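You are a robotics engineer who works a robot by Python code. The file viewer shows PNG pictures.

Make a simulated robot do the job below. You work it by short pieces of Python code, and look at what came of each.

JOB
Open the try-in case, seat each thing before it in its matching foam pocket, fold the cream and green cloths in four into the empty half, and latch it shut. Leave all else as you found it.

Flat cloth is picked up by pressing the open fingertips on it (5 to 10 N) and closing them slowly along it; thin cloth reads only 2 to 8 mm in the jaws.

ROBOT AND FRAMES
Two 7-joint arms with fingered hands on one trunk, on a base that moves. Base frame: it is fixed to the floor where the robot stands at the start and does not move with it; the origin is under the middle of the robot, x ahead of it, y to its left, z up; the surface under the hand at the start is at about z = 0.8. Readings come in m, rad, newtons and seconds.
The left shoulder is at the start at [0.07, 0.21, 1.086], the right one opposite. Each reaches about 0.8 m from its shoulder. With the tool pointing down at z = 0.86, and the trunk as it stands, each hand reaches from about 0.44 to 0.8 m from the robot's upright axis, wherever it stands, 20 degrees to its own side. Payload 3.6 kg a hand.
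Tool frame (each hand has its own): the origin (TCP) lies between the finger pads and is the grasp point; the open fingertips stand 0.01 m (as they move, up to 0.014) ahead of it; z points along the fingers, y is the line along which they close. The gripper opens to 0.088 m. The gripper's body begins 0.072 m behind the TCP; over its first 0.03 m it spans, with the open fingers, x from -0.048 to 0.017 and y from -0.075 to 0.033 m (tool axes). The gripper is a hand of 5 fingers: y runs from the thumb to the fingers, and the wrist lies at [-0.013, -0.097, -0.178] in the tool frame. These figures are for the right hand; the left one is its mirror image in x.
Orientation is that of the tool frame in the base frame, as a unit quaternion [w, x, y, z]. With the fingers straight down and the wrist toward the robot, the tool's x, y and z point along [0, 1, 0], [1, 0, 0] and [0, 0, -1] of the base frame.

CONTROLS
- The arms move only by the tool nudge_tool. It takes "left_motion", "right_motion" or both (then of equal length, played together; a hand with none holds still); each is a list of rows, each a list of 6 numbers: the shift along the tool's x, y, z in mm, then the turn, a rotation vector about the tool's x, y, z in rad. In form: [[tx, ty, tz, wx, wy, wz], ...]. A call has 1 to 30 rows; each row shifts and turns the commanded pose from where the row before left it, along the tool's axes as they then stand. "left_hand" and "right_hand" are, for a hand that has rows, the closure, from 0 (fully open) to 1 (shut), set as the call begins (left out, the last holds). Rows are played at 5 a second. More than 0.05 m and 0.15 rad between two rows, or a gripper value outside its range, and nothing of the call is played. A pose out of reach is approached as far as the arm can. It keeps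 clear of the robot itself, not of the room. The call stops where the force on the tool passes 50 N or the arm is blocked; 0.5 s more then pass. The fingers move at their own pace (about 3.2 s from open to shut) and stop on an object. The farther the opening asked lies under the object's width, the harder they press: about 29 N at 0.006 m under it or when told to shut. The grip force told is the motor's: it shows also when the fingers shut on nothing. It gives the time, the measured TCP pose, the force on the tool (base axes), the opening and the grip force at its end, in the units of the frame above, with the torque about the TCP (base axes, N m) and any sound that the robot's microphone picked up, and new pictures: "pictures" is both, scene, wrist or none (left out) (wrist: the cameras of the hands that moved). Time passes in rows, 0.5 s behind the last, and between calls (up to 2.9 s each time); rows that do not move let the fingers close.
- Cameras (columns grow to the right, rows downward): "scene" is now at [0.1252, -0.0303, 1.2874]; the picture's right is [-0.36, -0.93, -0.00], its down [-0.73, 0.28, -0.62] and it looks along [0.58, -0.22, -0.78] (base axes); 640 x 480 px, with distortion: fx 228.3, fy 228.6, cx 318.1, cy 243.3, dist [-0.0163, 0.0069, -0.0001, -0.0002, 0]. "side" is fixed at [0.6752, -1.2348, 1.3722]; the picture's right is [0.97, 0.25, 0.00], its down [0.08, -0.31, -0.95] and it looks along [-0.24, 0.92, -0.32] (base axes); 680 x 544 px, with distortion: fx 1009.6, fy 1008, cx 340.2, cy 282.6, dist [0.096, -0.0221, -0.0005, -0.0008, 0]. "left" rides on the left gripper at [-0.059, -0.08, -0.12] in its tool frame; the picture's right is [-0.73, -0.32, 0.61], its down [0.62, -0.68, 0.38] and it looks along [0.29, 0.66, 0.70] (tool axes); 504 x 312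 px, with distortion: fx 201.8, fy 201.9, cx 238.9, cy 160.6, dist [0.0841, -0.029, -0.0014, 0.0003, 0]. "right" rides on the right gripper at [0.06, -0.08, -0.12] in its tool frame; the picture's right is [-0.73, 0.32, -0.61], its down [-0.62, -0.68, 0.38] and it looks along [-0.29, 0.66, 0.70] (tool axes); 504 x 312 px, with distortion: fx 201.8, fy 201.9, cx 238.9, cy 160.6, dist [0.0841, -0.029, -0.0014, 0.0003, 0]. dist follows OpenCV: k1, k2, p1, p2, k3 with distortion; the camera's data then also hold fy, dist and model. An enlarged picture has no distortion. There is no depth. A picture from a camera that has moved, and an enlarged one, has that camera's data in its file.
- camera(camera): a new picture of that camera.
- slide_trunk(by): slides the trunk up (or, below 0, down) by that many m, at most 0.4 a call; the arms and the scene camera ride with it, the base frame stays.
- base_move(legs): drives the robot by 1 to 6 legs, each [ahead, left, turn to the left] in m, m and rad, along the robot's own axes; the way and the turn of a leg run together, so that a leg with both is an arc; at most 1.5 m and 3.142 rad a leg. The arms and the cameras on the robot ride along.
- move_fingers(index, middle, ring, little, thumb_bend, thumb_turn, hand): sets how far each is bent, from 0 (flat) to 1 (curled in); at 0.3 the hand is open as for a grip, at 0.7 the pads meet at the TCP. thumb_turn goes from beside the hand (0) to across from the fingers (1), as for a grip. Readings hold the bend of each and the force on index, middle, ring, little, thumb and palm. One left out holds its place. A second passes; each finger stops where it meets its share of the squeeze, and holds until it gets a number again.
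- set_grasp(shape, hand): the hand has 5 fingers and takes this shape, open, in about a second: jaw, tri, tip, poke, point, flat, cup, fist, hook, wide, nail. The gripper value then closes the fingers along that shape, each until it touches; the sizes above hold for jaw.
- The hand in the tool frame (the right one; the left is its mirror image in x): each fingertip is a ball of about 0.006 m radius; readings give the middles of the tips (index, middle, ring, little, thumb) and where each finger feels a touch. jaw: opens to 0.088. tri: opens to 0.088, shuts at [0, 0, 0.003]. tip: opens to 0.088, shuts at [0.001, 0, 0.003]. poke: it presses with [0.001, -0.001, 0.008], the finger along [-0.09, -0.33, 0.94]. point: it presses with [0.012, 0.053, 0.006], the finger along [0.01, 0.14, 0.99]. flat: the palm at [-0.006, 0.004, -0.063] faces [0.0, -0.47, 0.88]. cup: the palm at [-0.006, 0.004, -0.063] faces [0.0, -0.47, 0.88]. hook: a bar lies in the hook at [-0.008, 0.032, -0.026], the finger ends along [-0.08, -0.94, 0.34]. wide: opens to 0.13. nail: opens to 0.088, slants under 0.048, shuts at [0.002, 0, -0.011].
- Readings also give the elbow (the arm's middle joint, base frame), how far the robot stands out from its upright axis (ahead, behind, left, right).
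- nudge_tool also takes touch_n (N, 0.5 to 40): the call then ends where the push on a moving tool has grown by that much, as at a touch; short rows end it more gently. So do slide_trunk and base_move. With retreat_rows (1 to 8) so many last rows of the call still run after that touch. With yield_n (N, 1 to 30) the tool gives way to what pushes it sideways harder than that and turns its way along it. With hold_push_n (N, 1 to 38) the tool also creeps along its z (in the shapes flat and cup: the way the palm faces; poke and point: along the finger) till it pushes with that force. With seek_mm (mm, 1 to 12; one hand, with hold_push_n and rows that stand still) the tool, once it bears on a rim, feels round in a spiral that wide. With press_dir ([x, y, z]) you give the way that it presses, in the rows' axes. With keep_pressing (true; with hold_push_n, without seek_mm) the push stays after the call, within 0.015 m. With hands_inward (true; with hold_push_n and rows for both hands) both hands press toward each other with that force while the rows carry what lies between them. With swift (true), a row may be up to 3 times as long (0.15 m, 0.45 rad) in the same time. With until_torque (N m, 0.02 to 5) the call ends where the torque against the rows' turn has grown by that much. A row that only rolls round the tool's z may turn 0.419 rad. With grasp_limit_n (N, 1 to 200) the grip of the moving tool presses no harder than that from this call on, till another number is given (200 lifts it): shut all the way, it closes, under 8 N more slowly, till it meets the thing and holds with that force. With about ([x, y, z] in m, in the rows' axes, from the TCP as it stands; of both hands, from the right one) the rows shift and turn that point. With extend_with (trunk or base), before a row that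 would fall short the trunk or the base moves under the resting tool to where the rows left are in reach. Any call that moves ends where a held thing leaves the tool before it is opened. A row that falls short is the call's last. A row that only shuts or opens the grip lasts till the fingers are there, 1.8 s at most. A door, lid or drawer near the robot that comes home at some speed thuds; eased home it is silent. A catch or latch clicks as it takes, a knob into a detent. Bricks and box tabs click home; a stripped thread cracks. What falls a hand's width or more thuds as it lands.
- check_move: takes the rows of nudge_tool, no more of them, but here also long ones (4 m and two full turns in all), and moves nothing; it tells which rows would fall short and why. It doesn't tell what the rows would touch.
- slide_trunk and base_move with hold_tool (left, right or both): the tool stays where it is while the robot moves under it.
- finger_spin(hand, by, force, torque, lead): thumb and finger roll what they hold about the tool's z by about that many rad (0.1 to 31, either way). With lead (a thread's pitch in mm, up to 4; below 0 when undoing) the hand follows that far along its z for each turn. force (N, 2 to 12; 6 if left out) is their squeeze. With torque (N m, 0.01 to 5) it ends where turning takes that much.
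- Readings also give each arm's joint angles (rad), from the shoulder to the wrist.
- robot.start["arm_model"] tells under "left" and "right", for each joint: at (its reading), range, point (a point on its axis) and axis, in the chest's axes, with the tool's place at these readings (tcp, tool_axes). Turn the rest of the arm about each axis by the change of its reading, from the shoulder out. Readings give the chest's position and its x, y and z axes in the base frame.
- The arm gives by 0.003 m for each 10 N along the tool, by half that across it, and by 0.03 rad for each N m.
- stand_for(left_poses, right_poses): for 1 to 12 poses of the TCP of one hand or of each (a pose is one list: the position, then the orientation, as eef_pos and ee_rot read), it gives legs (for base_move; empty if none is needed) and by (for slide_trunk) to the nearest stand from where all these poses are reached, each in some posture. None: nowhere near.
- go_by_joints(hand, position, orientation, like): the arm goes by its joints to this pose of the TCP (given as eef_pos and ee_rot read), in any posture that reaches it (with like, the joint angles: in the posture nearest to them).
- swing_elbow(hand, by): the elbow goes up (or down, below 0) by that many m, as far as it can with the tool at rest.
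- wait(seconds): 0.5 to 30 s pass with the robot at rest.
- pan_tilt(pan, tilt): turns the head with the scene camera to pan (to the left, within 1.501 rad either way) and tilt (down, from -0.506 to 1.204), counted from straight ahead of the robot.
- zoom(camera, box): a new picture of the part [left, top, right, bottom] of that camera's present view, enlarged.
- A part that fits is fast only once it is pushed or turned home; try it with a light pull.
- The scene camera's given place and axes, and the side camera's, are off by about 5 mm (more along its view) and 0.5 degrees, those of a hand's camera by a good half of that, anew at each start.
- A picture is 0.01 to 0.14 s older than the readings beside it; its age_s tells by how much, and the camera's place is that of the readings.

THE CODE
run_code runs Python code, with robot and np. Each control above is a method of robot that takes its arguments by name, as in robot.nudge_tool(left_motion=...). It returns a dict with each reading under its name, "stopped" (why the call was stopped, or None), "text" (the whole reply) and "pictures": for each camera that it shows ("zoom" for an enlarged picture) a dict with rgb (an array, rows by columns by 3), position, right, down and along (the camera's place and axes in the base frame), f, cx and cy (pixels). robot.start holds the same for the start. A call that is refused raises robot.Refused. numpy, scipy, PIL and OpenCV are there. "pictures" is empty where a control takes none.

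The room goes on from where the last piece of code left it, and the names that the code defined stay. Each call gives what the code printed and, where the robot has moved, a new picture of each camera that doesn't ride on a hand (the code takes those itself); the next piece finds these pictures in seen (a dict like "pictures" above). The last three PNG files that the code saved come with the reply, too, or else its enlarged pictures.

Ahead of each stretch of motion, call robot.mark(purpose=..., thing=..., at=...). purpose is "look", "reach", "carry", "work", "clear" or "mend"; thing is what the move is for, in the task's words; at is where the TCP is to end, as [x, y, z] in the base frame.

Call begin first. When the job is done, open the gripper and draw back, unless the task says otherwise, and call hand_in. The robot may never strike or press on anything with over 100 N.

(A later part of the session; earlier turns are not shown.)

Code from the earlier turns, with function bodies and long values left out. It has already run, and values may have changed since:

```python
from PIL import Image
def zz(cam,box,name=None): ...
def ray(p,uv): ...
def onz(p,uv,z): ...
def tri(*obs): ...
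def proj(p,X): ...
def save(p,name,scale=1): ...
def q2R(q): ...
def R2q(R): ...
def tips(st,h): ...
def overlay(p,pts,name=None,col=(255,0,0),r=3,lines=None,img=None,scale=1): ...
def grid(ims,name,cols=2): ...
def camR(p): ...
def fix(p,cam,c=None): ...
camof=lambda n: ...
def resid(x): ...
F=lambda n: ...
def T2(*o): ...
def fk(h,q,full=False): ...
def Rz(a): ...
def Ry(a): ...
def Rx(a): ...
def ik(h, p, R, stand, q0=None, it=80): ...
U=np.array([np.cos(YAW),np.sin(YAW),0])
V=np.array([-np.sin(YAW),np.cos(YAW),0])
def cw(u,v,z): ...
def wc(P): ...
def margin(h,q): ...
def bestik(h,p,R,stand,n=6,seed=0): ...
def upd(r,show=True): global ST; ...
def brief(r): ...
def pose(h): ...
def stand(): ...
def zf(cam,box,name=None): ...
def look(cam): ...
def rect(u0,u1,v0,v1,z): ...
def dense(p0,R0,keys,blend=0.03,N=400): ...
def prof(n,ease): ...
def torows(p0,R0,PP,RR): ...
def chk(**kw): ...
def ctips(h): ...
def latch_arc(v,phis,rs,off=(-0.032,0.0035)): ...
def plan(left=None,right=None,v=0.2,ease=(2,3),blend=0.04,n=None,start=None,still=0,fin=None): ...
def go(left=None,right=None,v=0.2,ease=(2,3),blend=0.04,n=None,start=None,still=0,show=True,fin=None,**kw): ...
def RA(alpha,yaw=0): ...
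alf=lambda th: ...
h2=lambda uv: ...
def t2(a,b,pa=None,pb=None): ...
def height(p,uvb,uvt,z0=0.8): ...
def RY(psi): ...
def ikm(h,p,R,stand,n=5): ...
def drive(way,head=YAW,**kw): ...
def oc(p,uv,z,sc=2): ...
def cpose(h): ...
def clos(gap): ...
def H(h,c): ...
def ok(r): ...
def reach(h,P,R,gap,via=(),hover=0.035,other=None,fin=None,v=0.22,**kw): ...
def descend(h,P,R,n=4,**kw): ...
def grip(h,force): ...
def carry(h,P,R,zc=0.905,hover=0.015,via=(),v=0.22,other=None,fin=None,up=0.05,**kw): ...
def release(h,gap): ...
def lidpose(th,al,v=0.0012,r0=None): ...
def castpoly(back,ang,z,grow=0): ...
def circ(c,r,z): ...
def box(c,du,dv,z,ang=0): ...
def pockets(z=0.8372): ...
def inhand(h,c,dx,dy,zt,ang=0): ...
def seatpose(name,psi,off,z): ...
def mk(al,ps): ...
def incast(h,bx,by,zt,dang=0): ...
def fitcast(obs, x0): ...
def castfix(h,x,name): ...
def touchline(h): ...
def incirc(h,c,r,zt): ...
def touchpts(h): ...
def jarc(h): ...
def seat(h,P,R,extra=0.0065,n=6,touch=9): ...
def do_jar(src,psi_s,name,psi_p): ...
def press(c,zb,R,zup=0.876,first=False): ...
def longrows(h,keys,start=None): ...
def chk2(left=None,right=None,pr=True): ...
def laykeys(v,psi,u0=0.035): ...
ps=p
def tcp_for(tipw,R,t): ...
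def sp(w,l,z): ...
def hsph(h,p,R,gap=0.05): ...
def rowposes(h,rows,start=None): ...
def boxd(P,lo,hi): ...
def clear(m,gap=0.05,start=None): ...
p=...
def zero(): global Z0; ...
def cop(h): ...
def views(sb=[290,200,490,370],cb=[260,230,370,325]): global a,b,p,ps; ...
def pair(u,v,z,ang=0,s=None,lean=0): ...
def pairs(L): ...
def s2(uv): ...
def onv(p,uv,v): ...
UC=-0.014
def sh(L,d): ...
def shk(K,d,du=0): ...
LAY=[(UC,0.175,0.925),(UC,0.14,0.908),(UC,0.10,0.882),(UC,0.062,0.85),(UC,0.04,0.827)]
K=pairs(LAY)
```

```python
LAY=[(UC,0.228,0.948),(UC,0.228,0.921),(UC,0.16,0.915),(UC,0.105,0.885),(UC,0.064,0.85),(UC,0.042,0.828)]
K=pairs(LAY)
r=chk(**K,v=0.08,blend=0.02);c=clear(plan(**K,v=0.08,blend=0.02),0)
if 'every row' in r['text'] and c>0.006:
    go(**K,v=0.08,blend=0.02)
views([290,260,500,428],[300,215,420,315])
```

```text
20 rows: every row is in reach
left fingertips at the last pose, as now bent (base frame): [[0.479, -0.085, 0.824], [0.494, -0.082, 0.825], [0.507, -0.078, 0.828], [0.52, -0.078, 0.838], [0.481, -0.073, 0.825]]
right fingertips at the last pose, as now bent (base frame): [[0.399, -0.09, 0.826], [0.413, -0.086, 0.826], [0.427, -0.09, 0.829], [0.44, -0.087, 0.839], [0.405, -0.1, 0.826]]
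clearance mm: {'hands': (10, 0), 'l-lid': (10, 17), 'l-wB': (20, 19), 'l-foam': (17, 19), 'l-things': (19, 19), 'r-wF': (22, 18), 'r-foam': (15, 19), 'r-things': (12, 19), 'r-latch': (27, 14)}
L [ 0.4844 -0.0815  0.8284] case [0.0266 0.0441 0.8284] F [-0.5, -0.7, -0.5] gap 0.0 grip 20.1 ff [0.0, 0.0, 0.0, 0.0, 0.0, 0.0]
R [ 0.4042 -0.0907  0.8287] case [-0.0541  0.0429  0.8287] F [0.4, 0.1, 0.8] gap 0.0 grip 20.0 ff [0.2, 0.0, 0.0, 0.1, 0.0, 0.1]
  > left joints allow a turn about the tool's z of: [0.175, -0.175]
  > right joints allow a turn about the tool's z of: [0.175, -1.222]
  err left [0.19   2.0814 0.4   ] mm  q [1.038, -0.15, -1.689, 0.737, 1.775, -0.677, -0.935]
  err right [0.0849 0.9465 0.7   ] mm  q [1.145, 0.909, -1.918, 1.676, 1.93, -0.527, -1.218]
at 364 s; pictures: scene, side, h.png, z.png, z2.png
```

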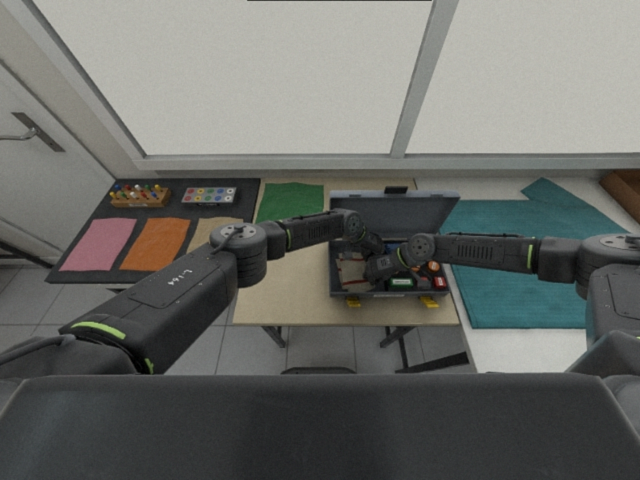

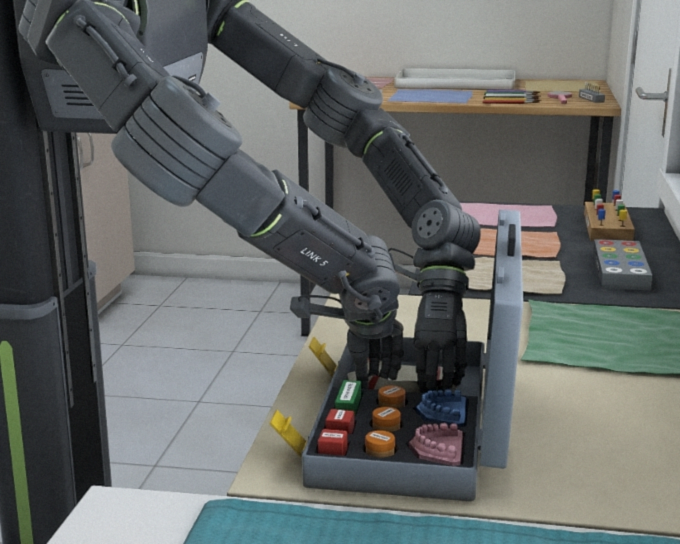

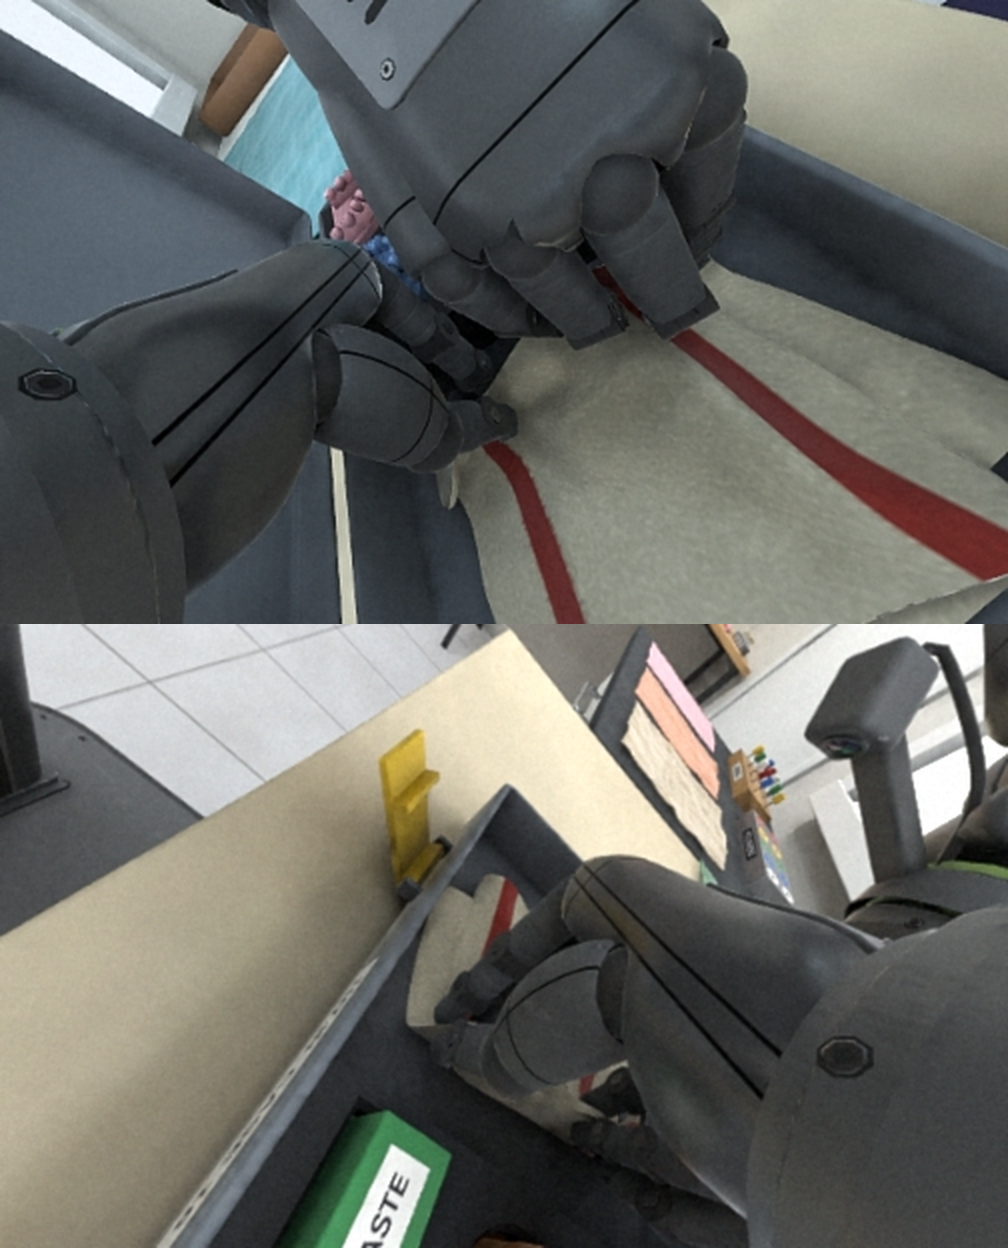

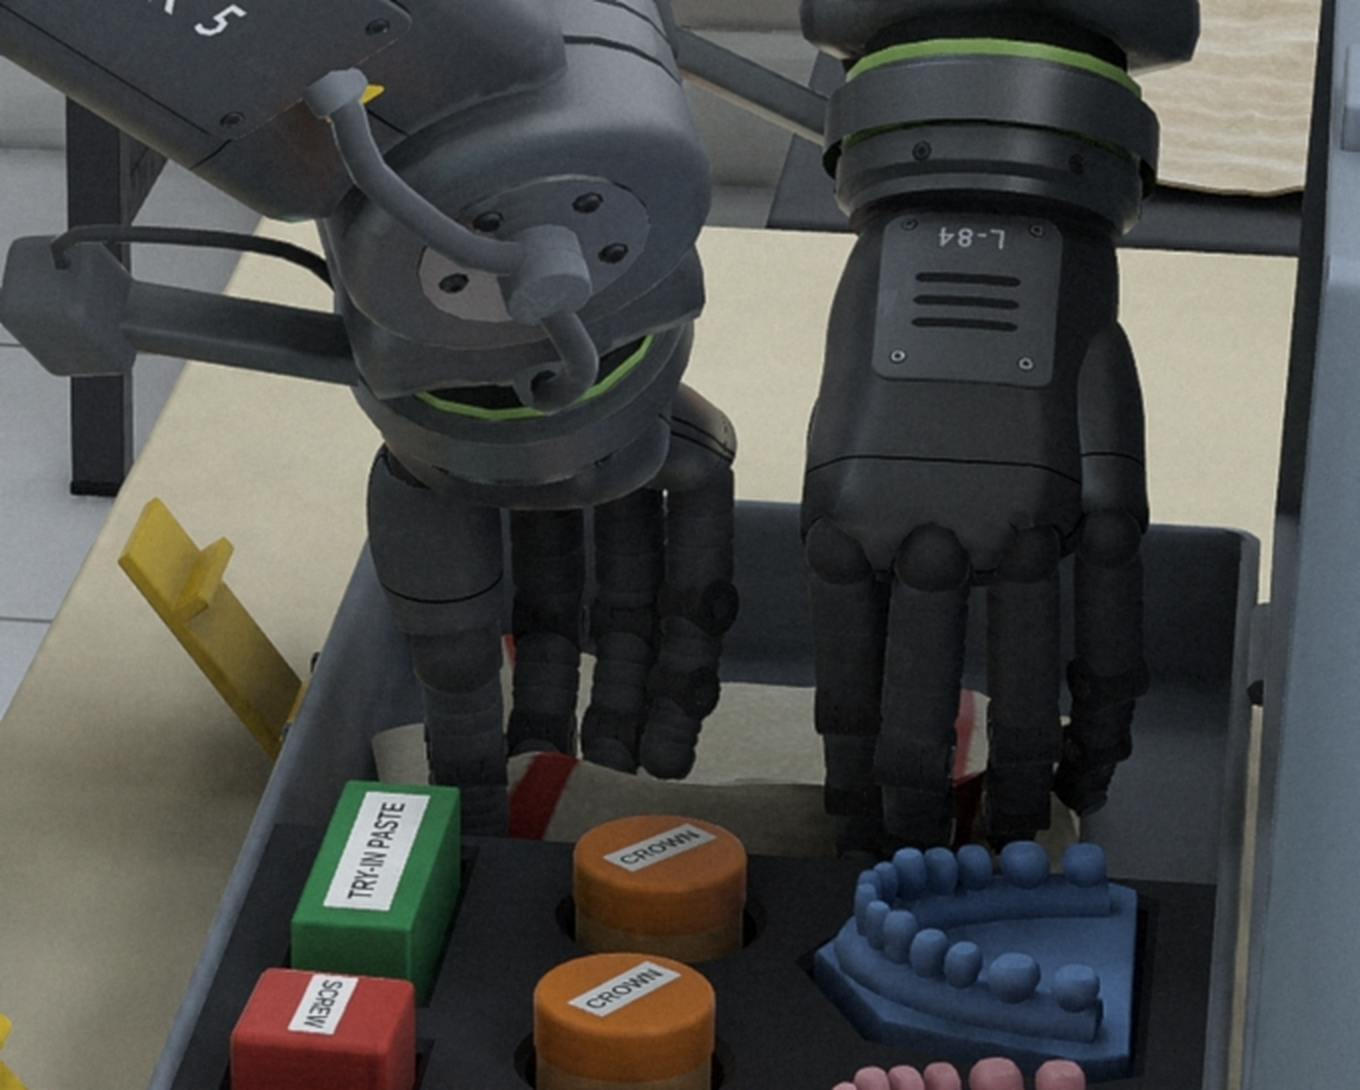

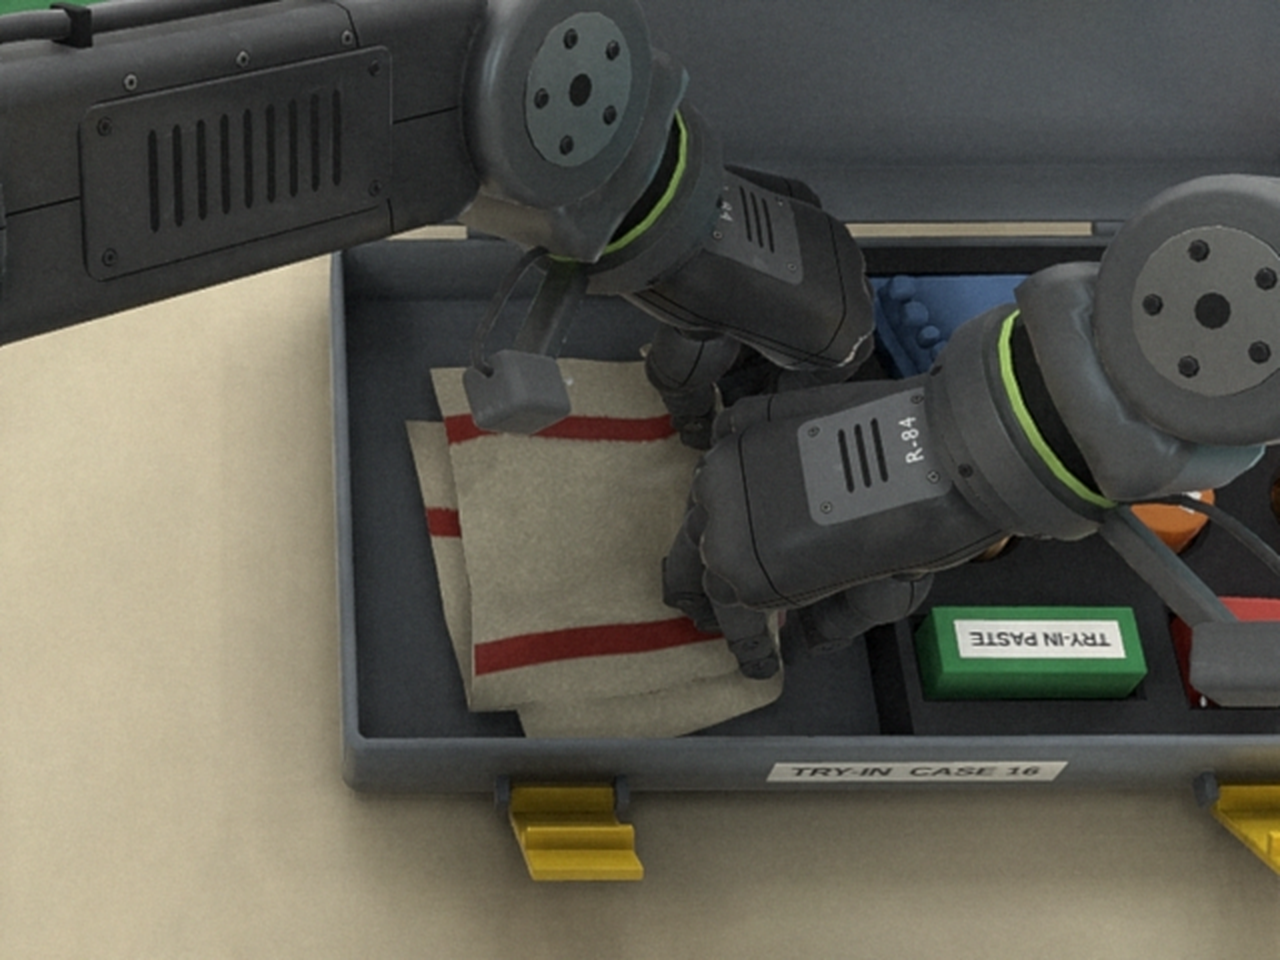

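```python
print(oc(p,(470,710),0.82),oc(p,(520,735),0.806),oc(p,(432,369),0.812),oc(p,(407,421),0.808))
K=pairs([(UC,0.045,0.84),(UC,0.05,0.89)])
m=plan(**K,v=0.08)
m={k:[[0.]*6]*3+v for k,v in m.items()}
c=clear(m,0.028);r=robot.check_move(**m);print(r['text'][:100])
if c>0.001:
    robot.mark(purpose='clear',thing='cream cloth',at=[float(x) for x in K['right'][-1][0]])
    upd(robot.nudge_tool(**m,left_hand=clos(0.028),right_hand=clos(0.028)))
    views([290,260,500,428],[300,215,420,315])
```

```text
[-0.0732  0.1368] [-0.0763  0.1197] [0.0567 0.1411] [0.0381 0.1506]
clearance mm: {'hands': (11, 9), 'l-lid': (9, 0), 'l-wB': (19, 0), 'l-foam': (9, 0), 'l-things': (14, 0), 'r-wF': (22, 0), 'r-foam': (8, 0), 'r-things': (10, 0), 'r-latch': (27, 0)}
every row is in reach
left fingertips at the last pose, as now bent (base frame): [[0.478, -0.079, 0
L [ 0.4834 -0.076   0.8902] case [0.0262 0.0496 0.8902] F [0.7, -0.1, -0.9] gap 0.0291 grip 0.2 ff [0.0, 0.0, 0.0, 0.0, 0.1, 0.0]
R [ 0.4035 -0.0841  0.8892] case [-0.0541  0.0496  0.8892] F [0.0, -0.8, -1.1] gap 0.0281 grip 0.0 ff [0.0, 0.0, 0.0, 0.0, 0.1, 0.0]
  > left joints allow a turn about the tool's z of: [0.524, -0.175]
  > right joints allow a turn about the tool's z of: [0.175, -1.222]
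at 367 s; pictures: scene, side, h.png, z.png, z2.png
```

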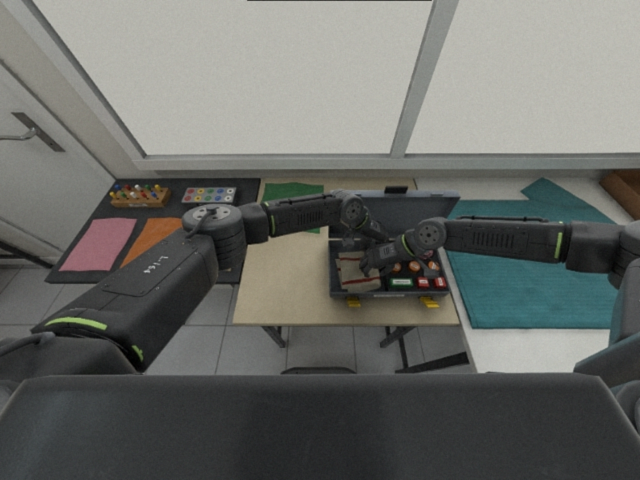

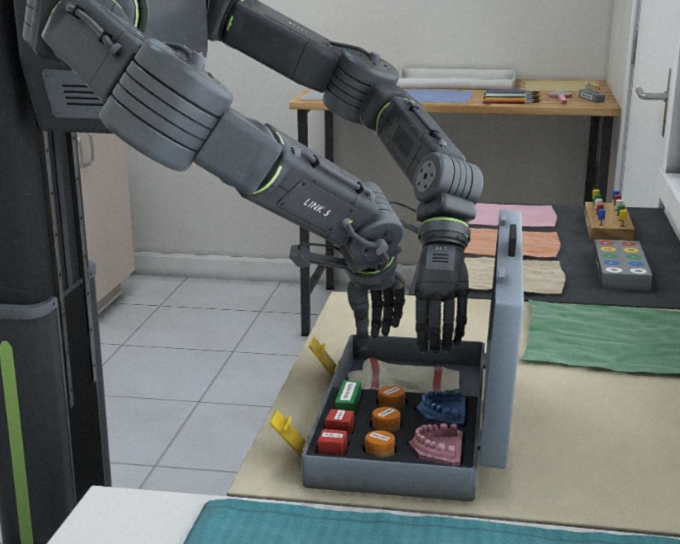

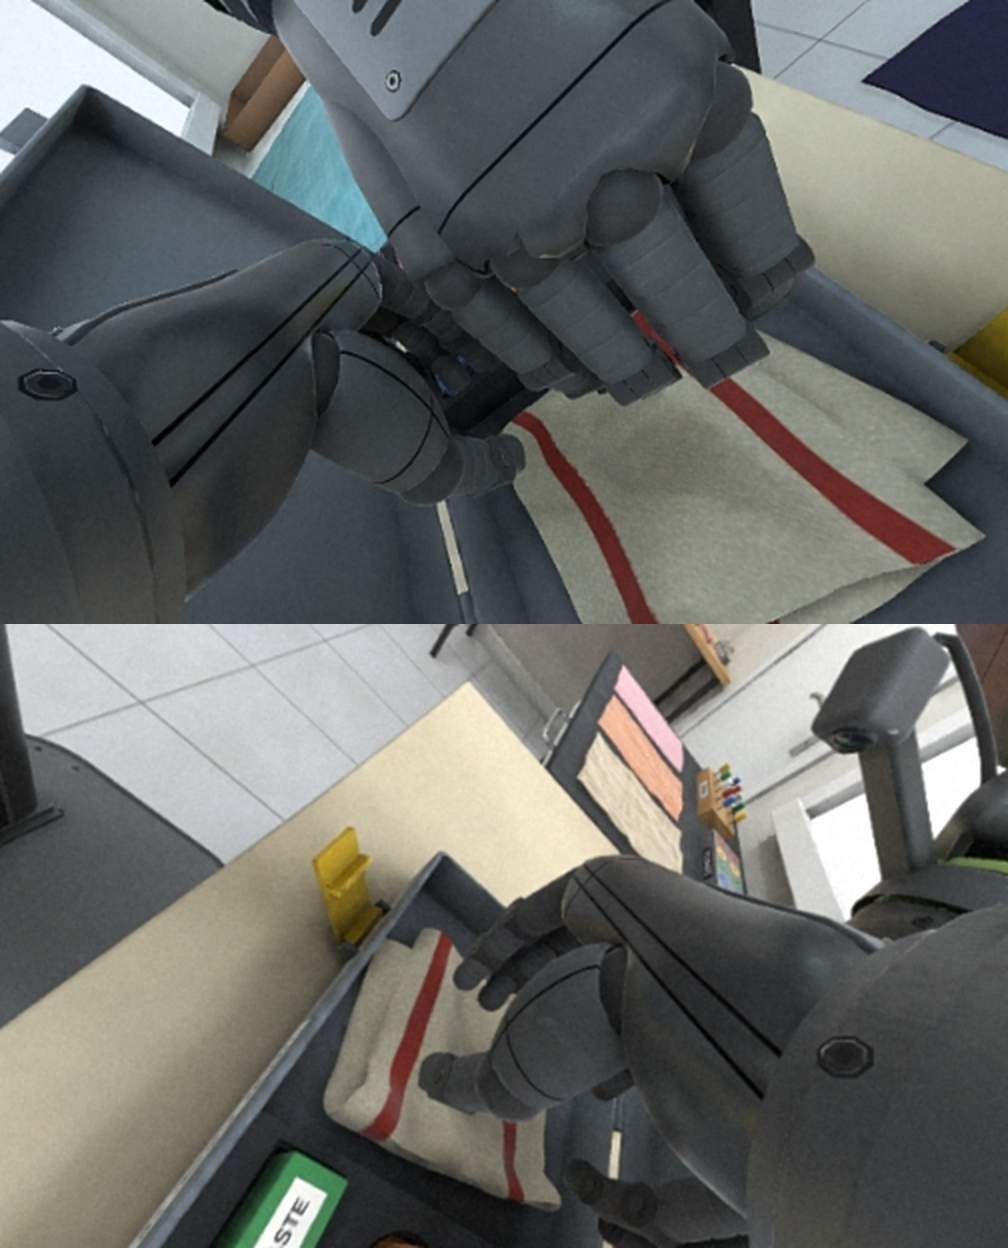

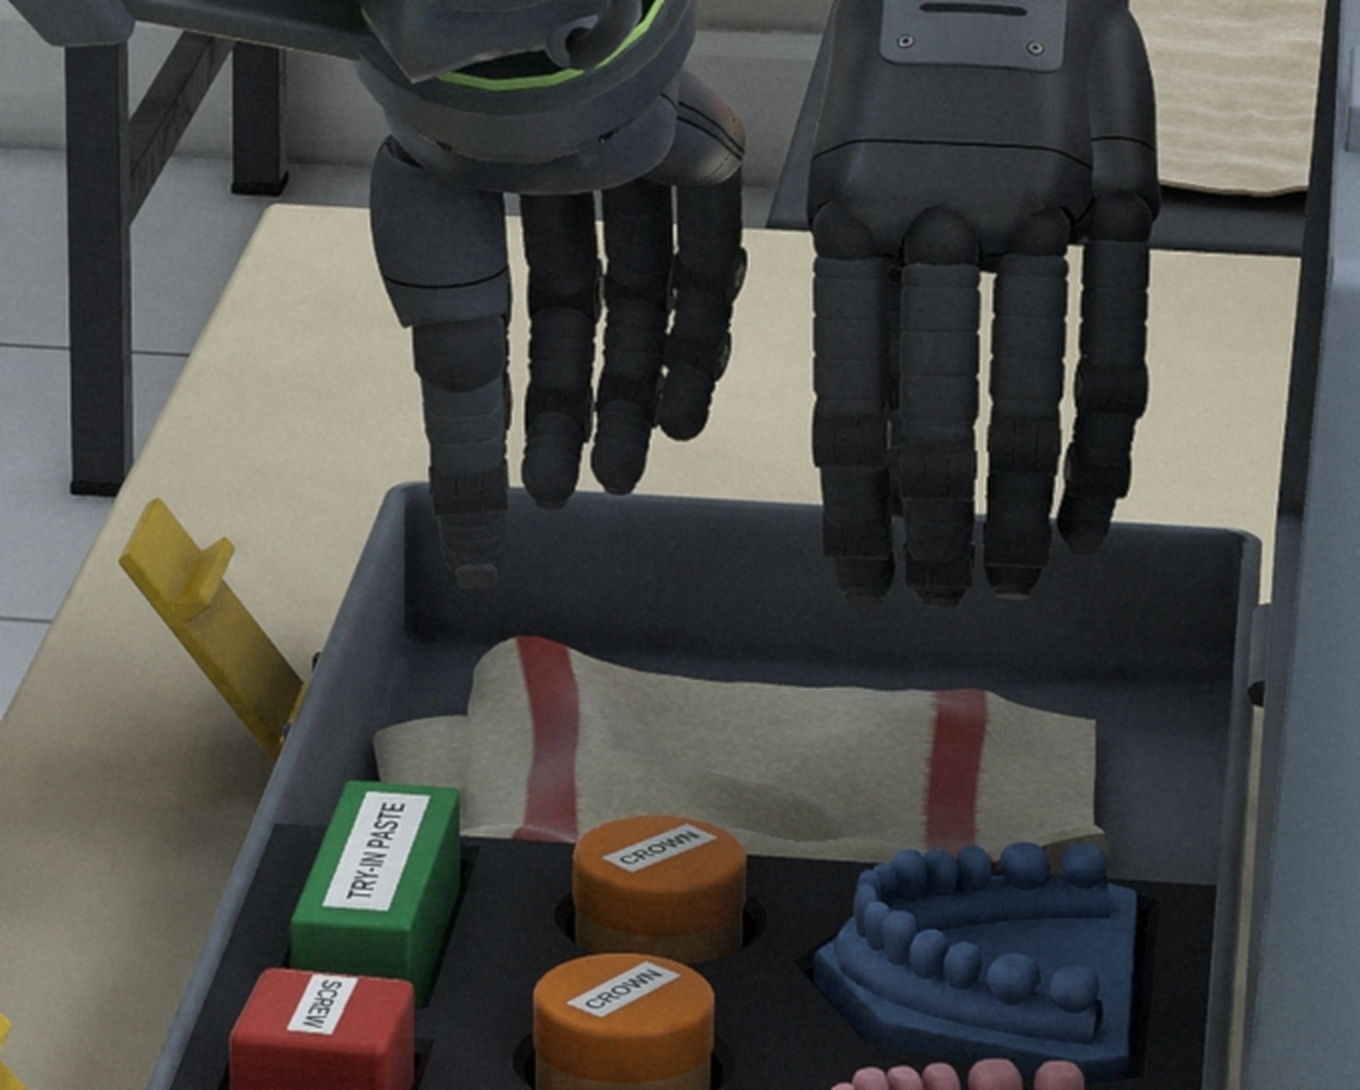

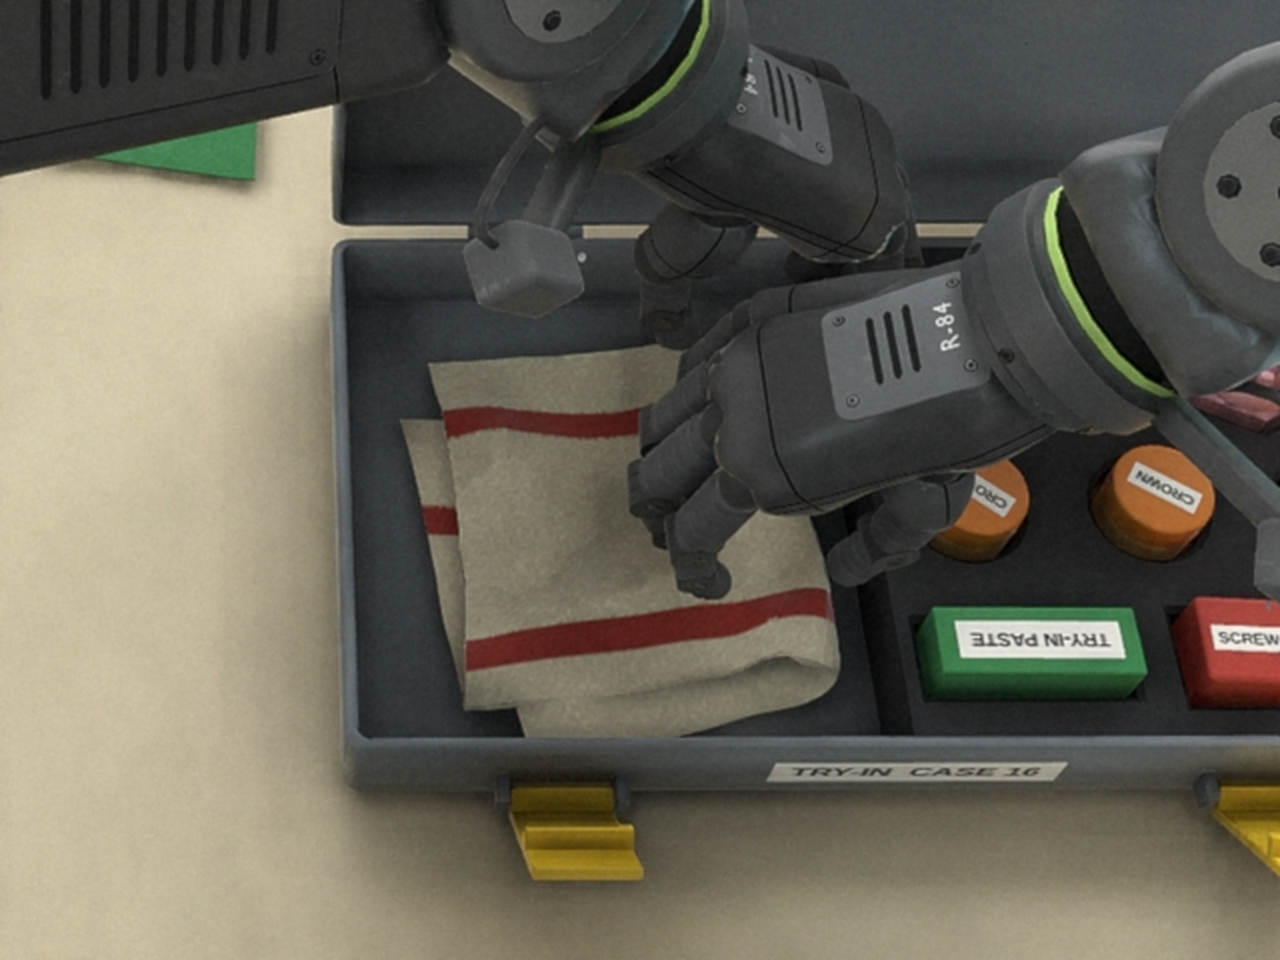

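```python
g=zf('scene',[250,170,340,240]);save(g,'g.png',2)
Rg=RA(90,-10)
kl=[(cw(0.022,0.17,0.905),RA(88,-82)),(cw(0.05,0.28,0.90),RA(85,-52)),(cw(0.15,0.322,0.872),RA(86,-18)),(cw(0.2,0.323,0.845),Rg),(cw(0.2,0.323,0.821),Rg)]
kr=[(cw(-0.065,0.045,0.905),RA(88,80)),(cw(-0.06,0.09,0.925),RA(84,30))]
m=plan(left=kl,right=kr,v=0.2,blend=0.03);r=robot.check_move(**m);print(len(m['left_motion']),r['text'][:300]);c=clear(m,0.055)
```

```text
16 every row is in reach
left fingertips at the last pose, as now bent (base frame): [[0.647, 0.208, 0.817], [0.648, 0.223, 0.817], [0.649, 0.236, 0.82], [0.652, 0.248, 0.83], [0.606, 0.215, 0.818]]
right fingertips at the last pose, as now bent (base frame): [[0.407, -0.028, 0.925], [0.416, -0.04, 0.9
clearance mm: {'hands': (12, 0), 'l-lid': (11, 4)}
at 367 s; pictures: scene, side, g.png
```

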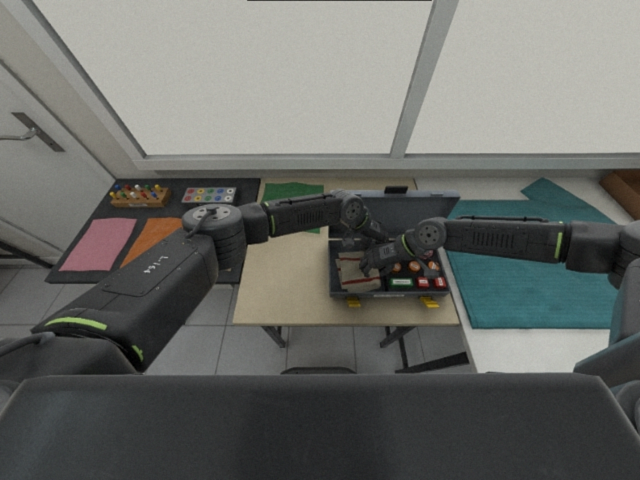

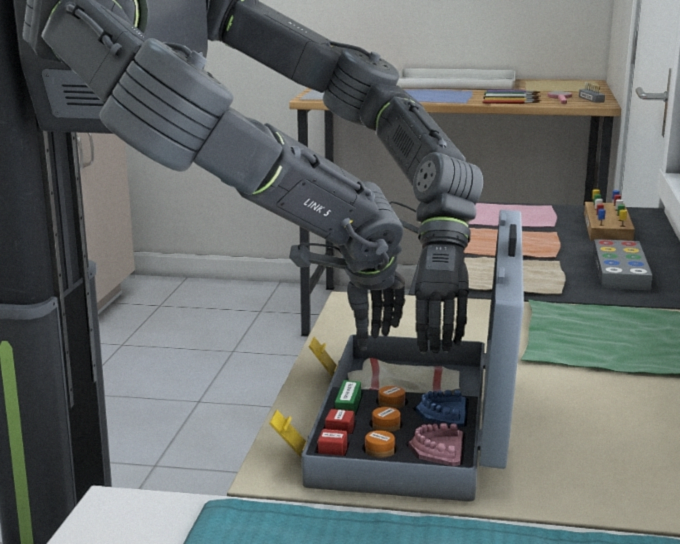

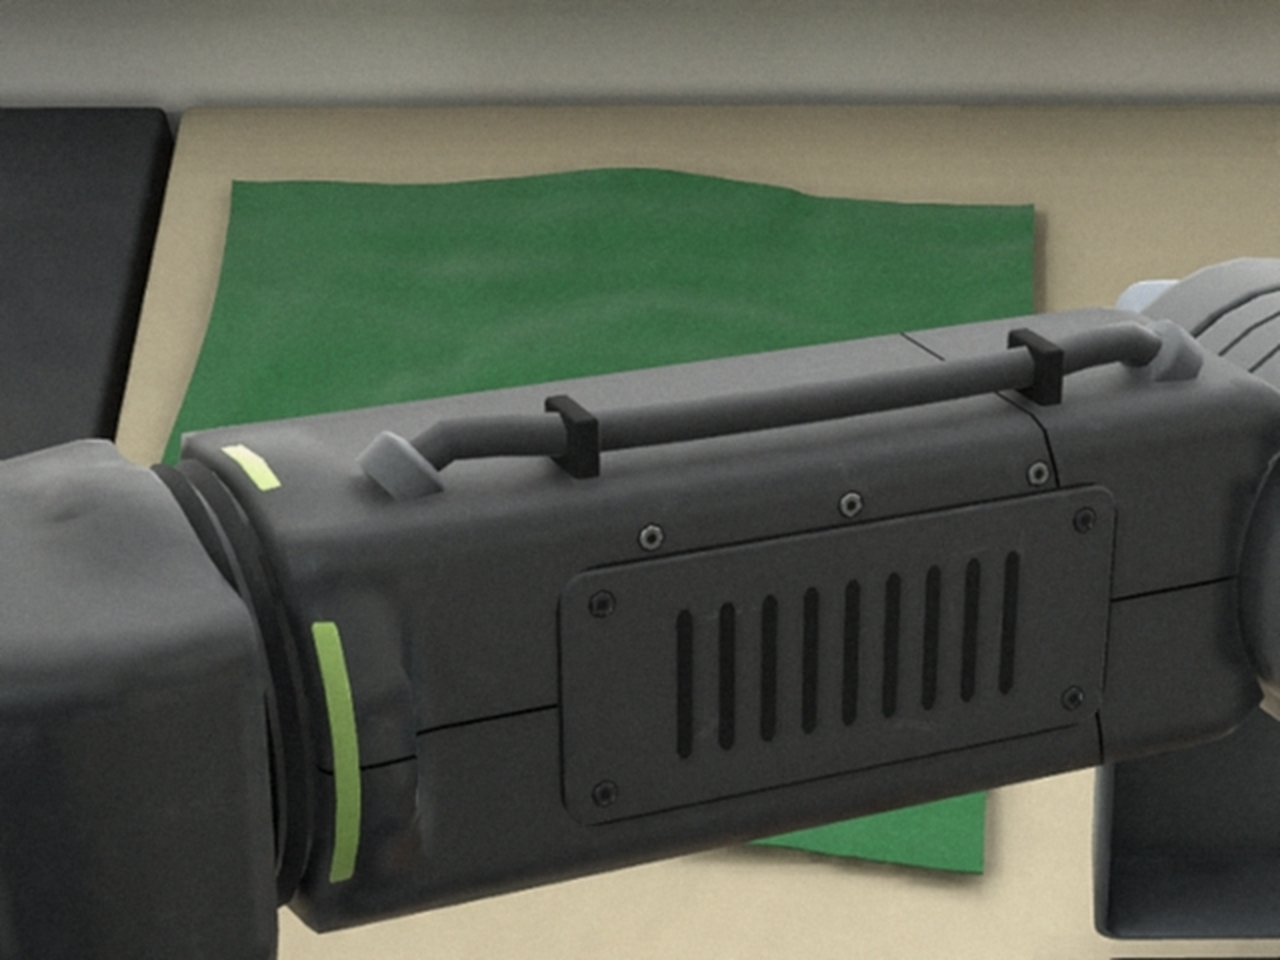

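```python
robot.mark(purpose='reach',thing='green cloth',at=[float(x) for x in cw(0.2,0.323,0.811)])
r=go(left=kl,right=kr,v=0.2,blend=0.03,left_hand=clos(0.052),right_hand=clos(0.052))
if r['stopped'] is None and np.linalg.norm(pose('left')[0]-kl[-1][0])<0.006:
    zero()
    go(left=[(cw(0.2,0.323,0.812),Rg)],n=3,ease=(1,1),still=3,hold_push_n=6)
    cop('left');print(ctips('left'))
p=zf('scene',[235,165,345,260]);save(p,'z2.png',2)
a=look('left');save(a,'h.png',2)
```

```text
L [0.6278 0.2138 0.8202] case [0.1989 0.3235 0.8202] F [-0.3, -0.3, -0.2] gap 0.0508 grip 0.0 ff [0.1, 0.0, 0.0, 0.1, 0.0, 0.0]
R [ 0.3932 -0.0437  0.926 ] case [-0.0603  0.0908  0.926 ] F [0.3, -1.7, -0.8] gap 0.052 grip 0.1 ff [0.1, 0.0, 0.0, 0.0, 0.0, 0.0]
  > left joints allow a turn about the tool's z of: [0.175, -0.873]
  > right joints allow a turn about the tool's z of: [0.524, -0.698]
  err left [-1.133   0.3876 -0.8   ] mm  q [0.963, 0.269, -1.363, 0.824, 0.698, -0.634, 0.665]
  err right [-0.385   0.7641  1.    ] mm  q [0.862, 1.035, -1.55, 2.292, 0.239, -0.911, 1.084]
L [0.6295 0.2132 0.8102] case [0.2005 0.3227 0.8102] F [0.2, 0.2, 8.0] gap 0.0534 grip 0.2 ff [0.0, 0.0, 0.0, 0.0, 0.0, 0.0]
R [ 0.3927 -0.0438  0.926 ] case [-0.0608  0.0907  0.926 ] F [0.2, -1.6, -0.6] gap 0.052 grip 0.0 ff [0.1, 0.0, 0.0, 0.0, 0.0, 0.1]
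  > left joints allow a turn about the tool's z of: [0.175, -0.698]
  err left [ 0.567  -0.2124 -1.8   ] mm  q [0.96, 0.222, -1.36, 0.726, 0.723, -0.597, 0.618]
left push 8.2 cop x,y mm 4 -8
[[0.2305 0.3121 0.8072]
 [0.2331 0.3259 0.807 ]
 [0.2362 0.3401 0.81  ]
 [0.2406 0.3529 0.8201]
 [0.1677 0.3281 0.8079]]
at 373 s; pictures: scene, side, z2.png, h.png
```

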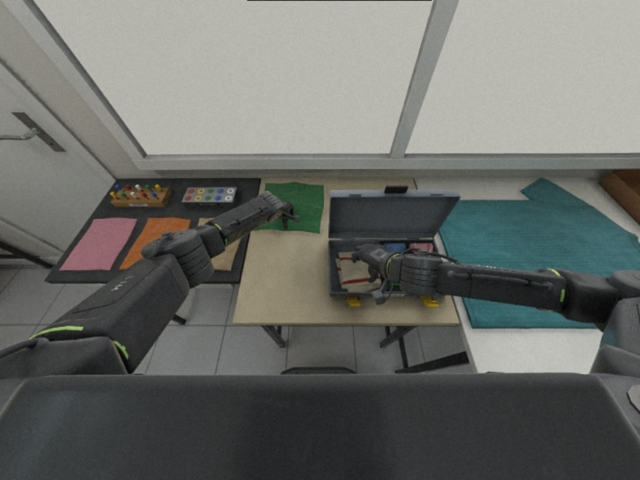

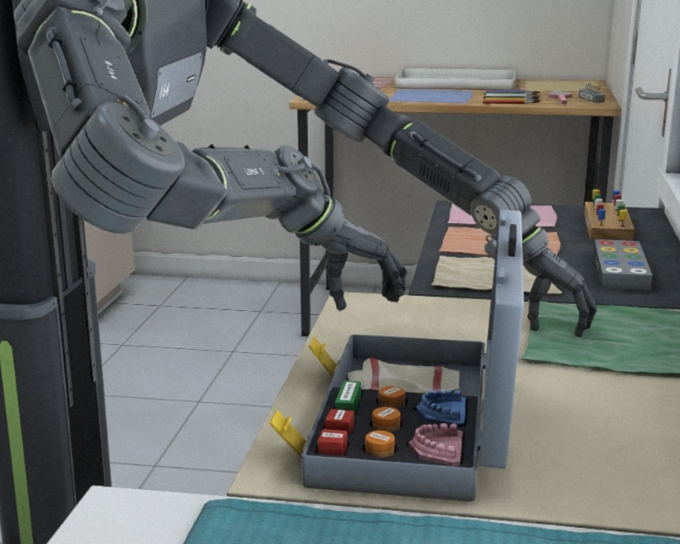

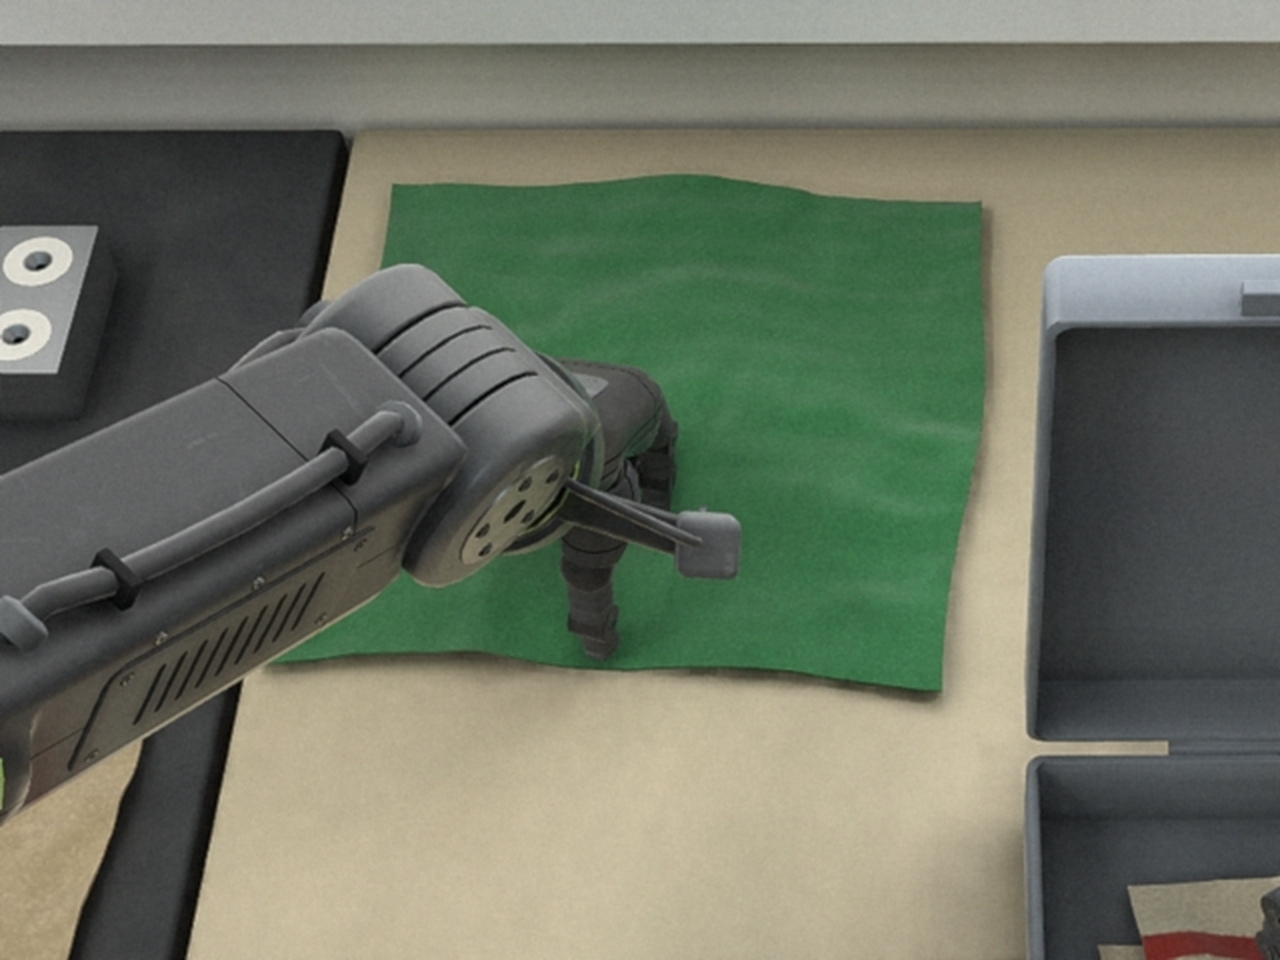

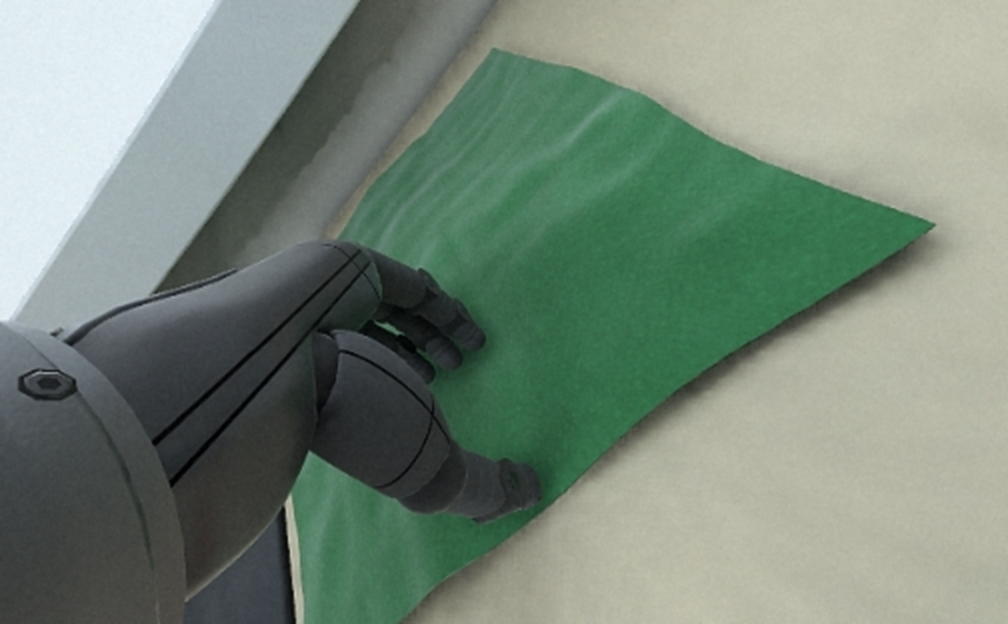

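```python
zc=cpose('left')[0][2]
kl=[(cw(0.13,0.324,zc),RA(90,-6.2)),(cw(-0.066,0.323,zc),RA(90,-6.2))]
r=chk(left=kl,v=0.1)
if 'every row' in r['text']:
    robot.mark(purpose='carry',thing='green cloth',at=[float(x) for x in kl[-1][0]])
    go(left=kl,v=0.1,hold_push_n=6)
p=zf('scene',[225,205,345,325]);save(p,'z2.png',2)
a=look('left');b=look('right')
im=Image.new('RGB',(1008,1248))
im.paste(overlay(a,None,scale=2),(0,0));im.paste(overlay(b,None,scale=2),(0,624));im.save('h.png')
```

```text
16 rows: every row is in reach
left fingertips at the last pose, as now bent (base frame): [[0.396, 0.181, 0.804], [0.395, 0.196, 0.804], [0.396, 0.21, 0.807], [0.398, 0.223, 0.817], [0.331, 0.187, 0.804]]
L [0.3645 0.1867 0.8102] case [-0.0658  0.3229  0.8102] F [2.3, -0.1, 5.5] gap 0.0316 grip 0.7 ff [0.0, 0.0, 0.1, 0.0, 0.0, 0.0]
R [ 0.3929 -0.0435  0.9261] case [-0.0606  0.091   0.9261] F [0.0, -1.6, -0.3] gap 0.052 grip 0.1 ff [0.1, 0.0, 0.0, 0.0, 0.0, 0.1]
  > left joints allow a turn about the tool's z of: [1.222, -0.349]
  err left [ 0.2287 -0.0624  2.6398] mm  q [0.44, 0.726, -1.319, 1.969, -0.026, -1.152, 1.307]
at 377 s; pictures: scene, side, z2.png, h.png
```

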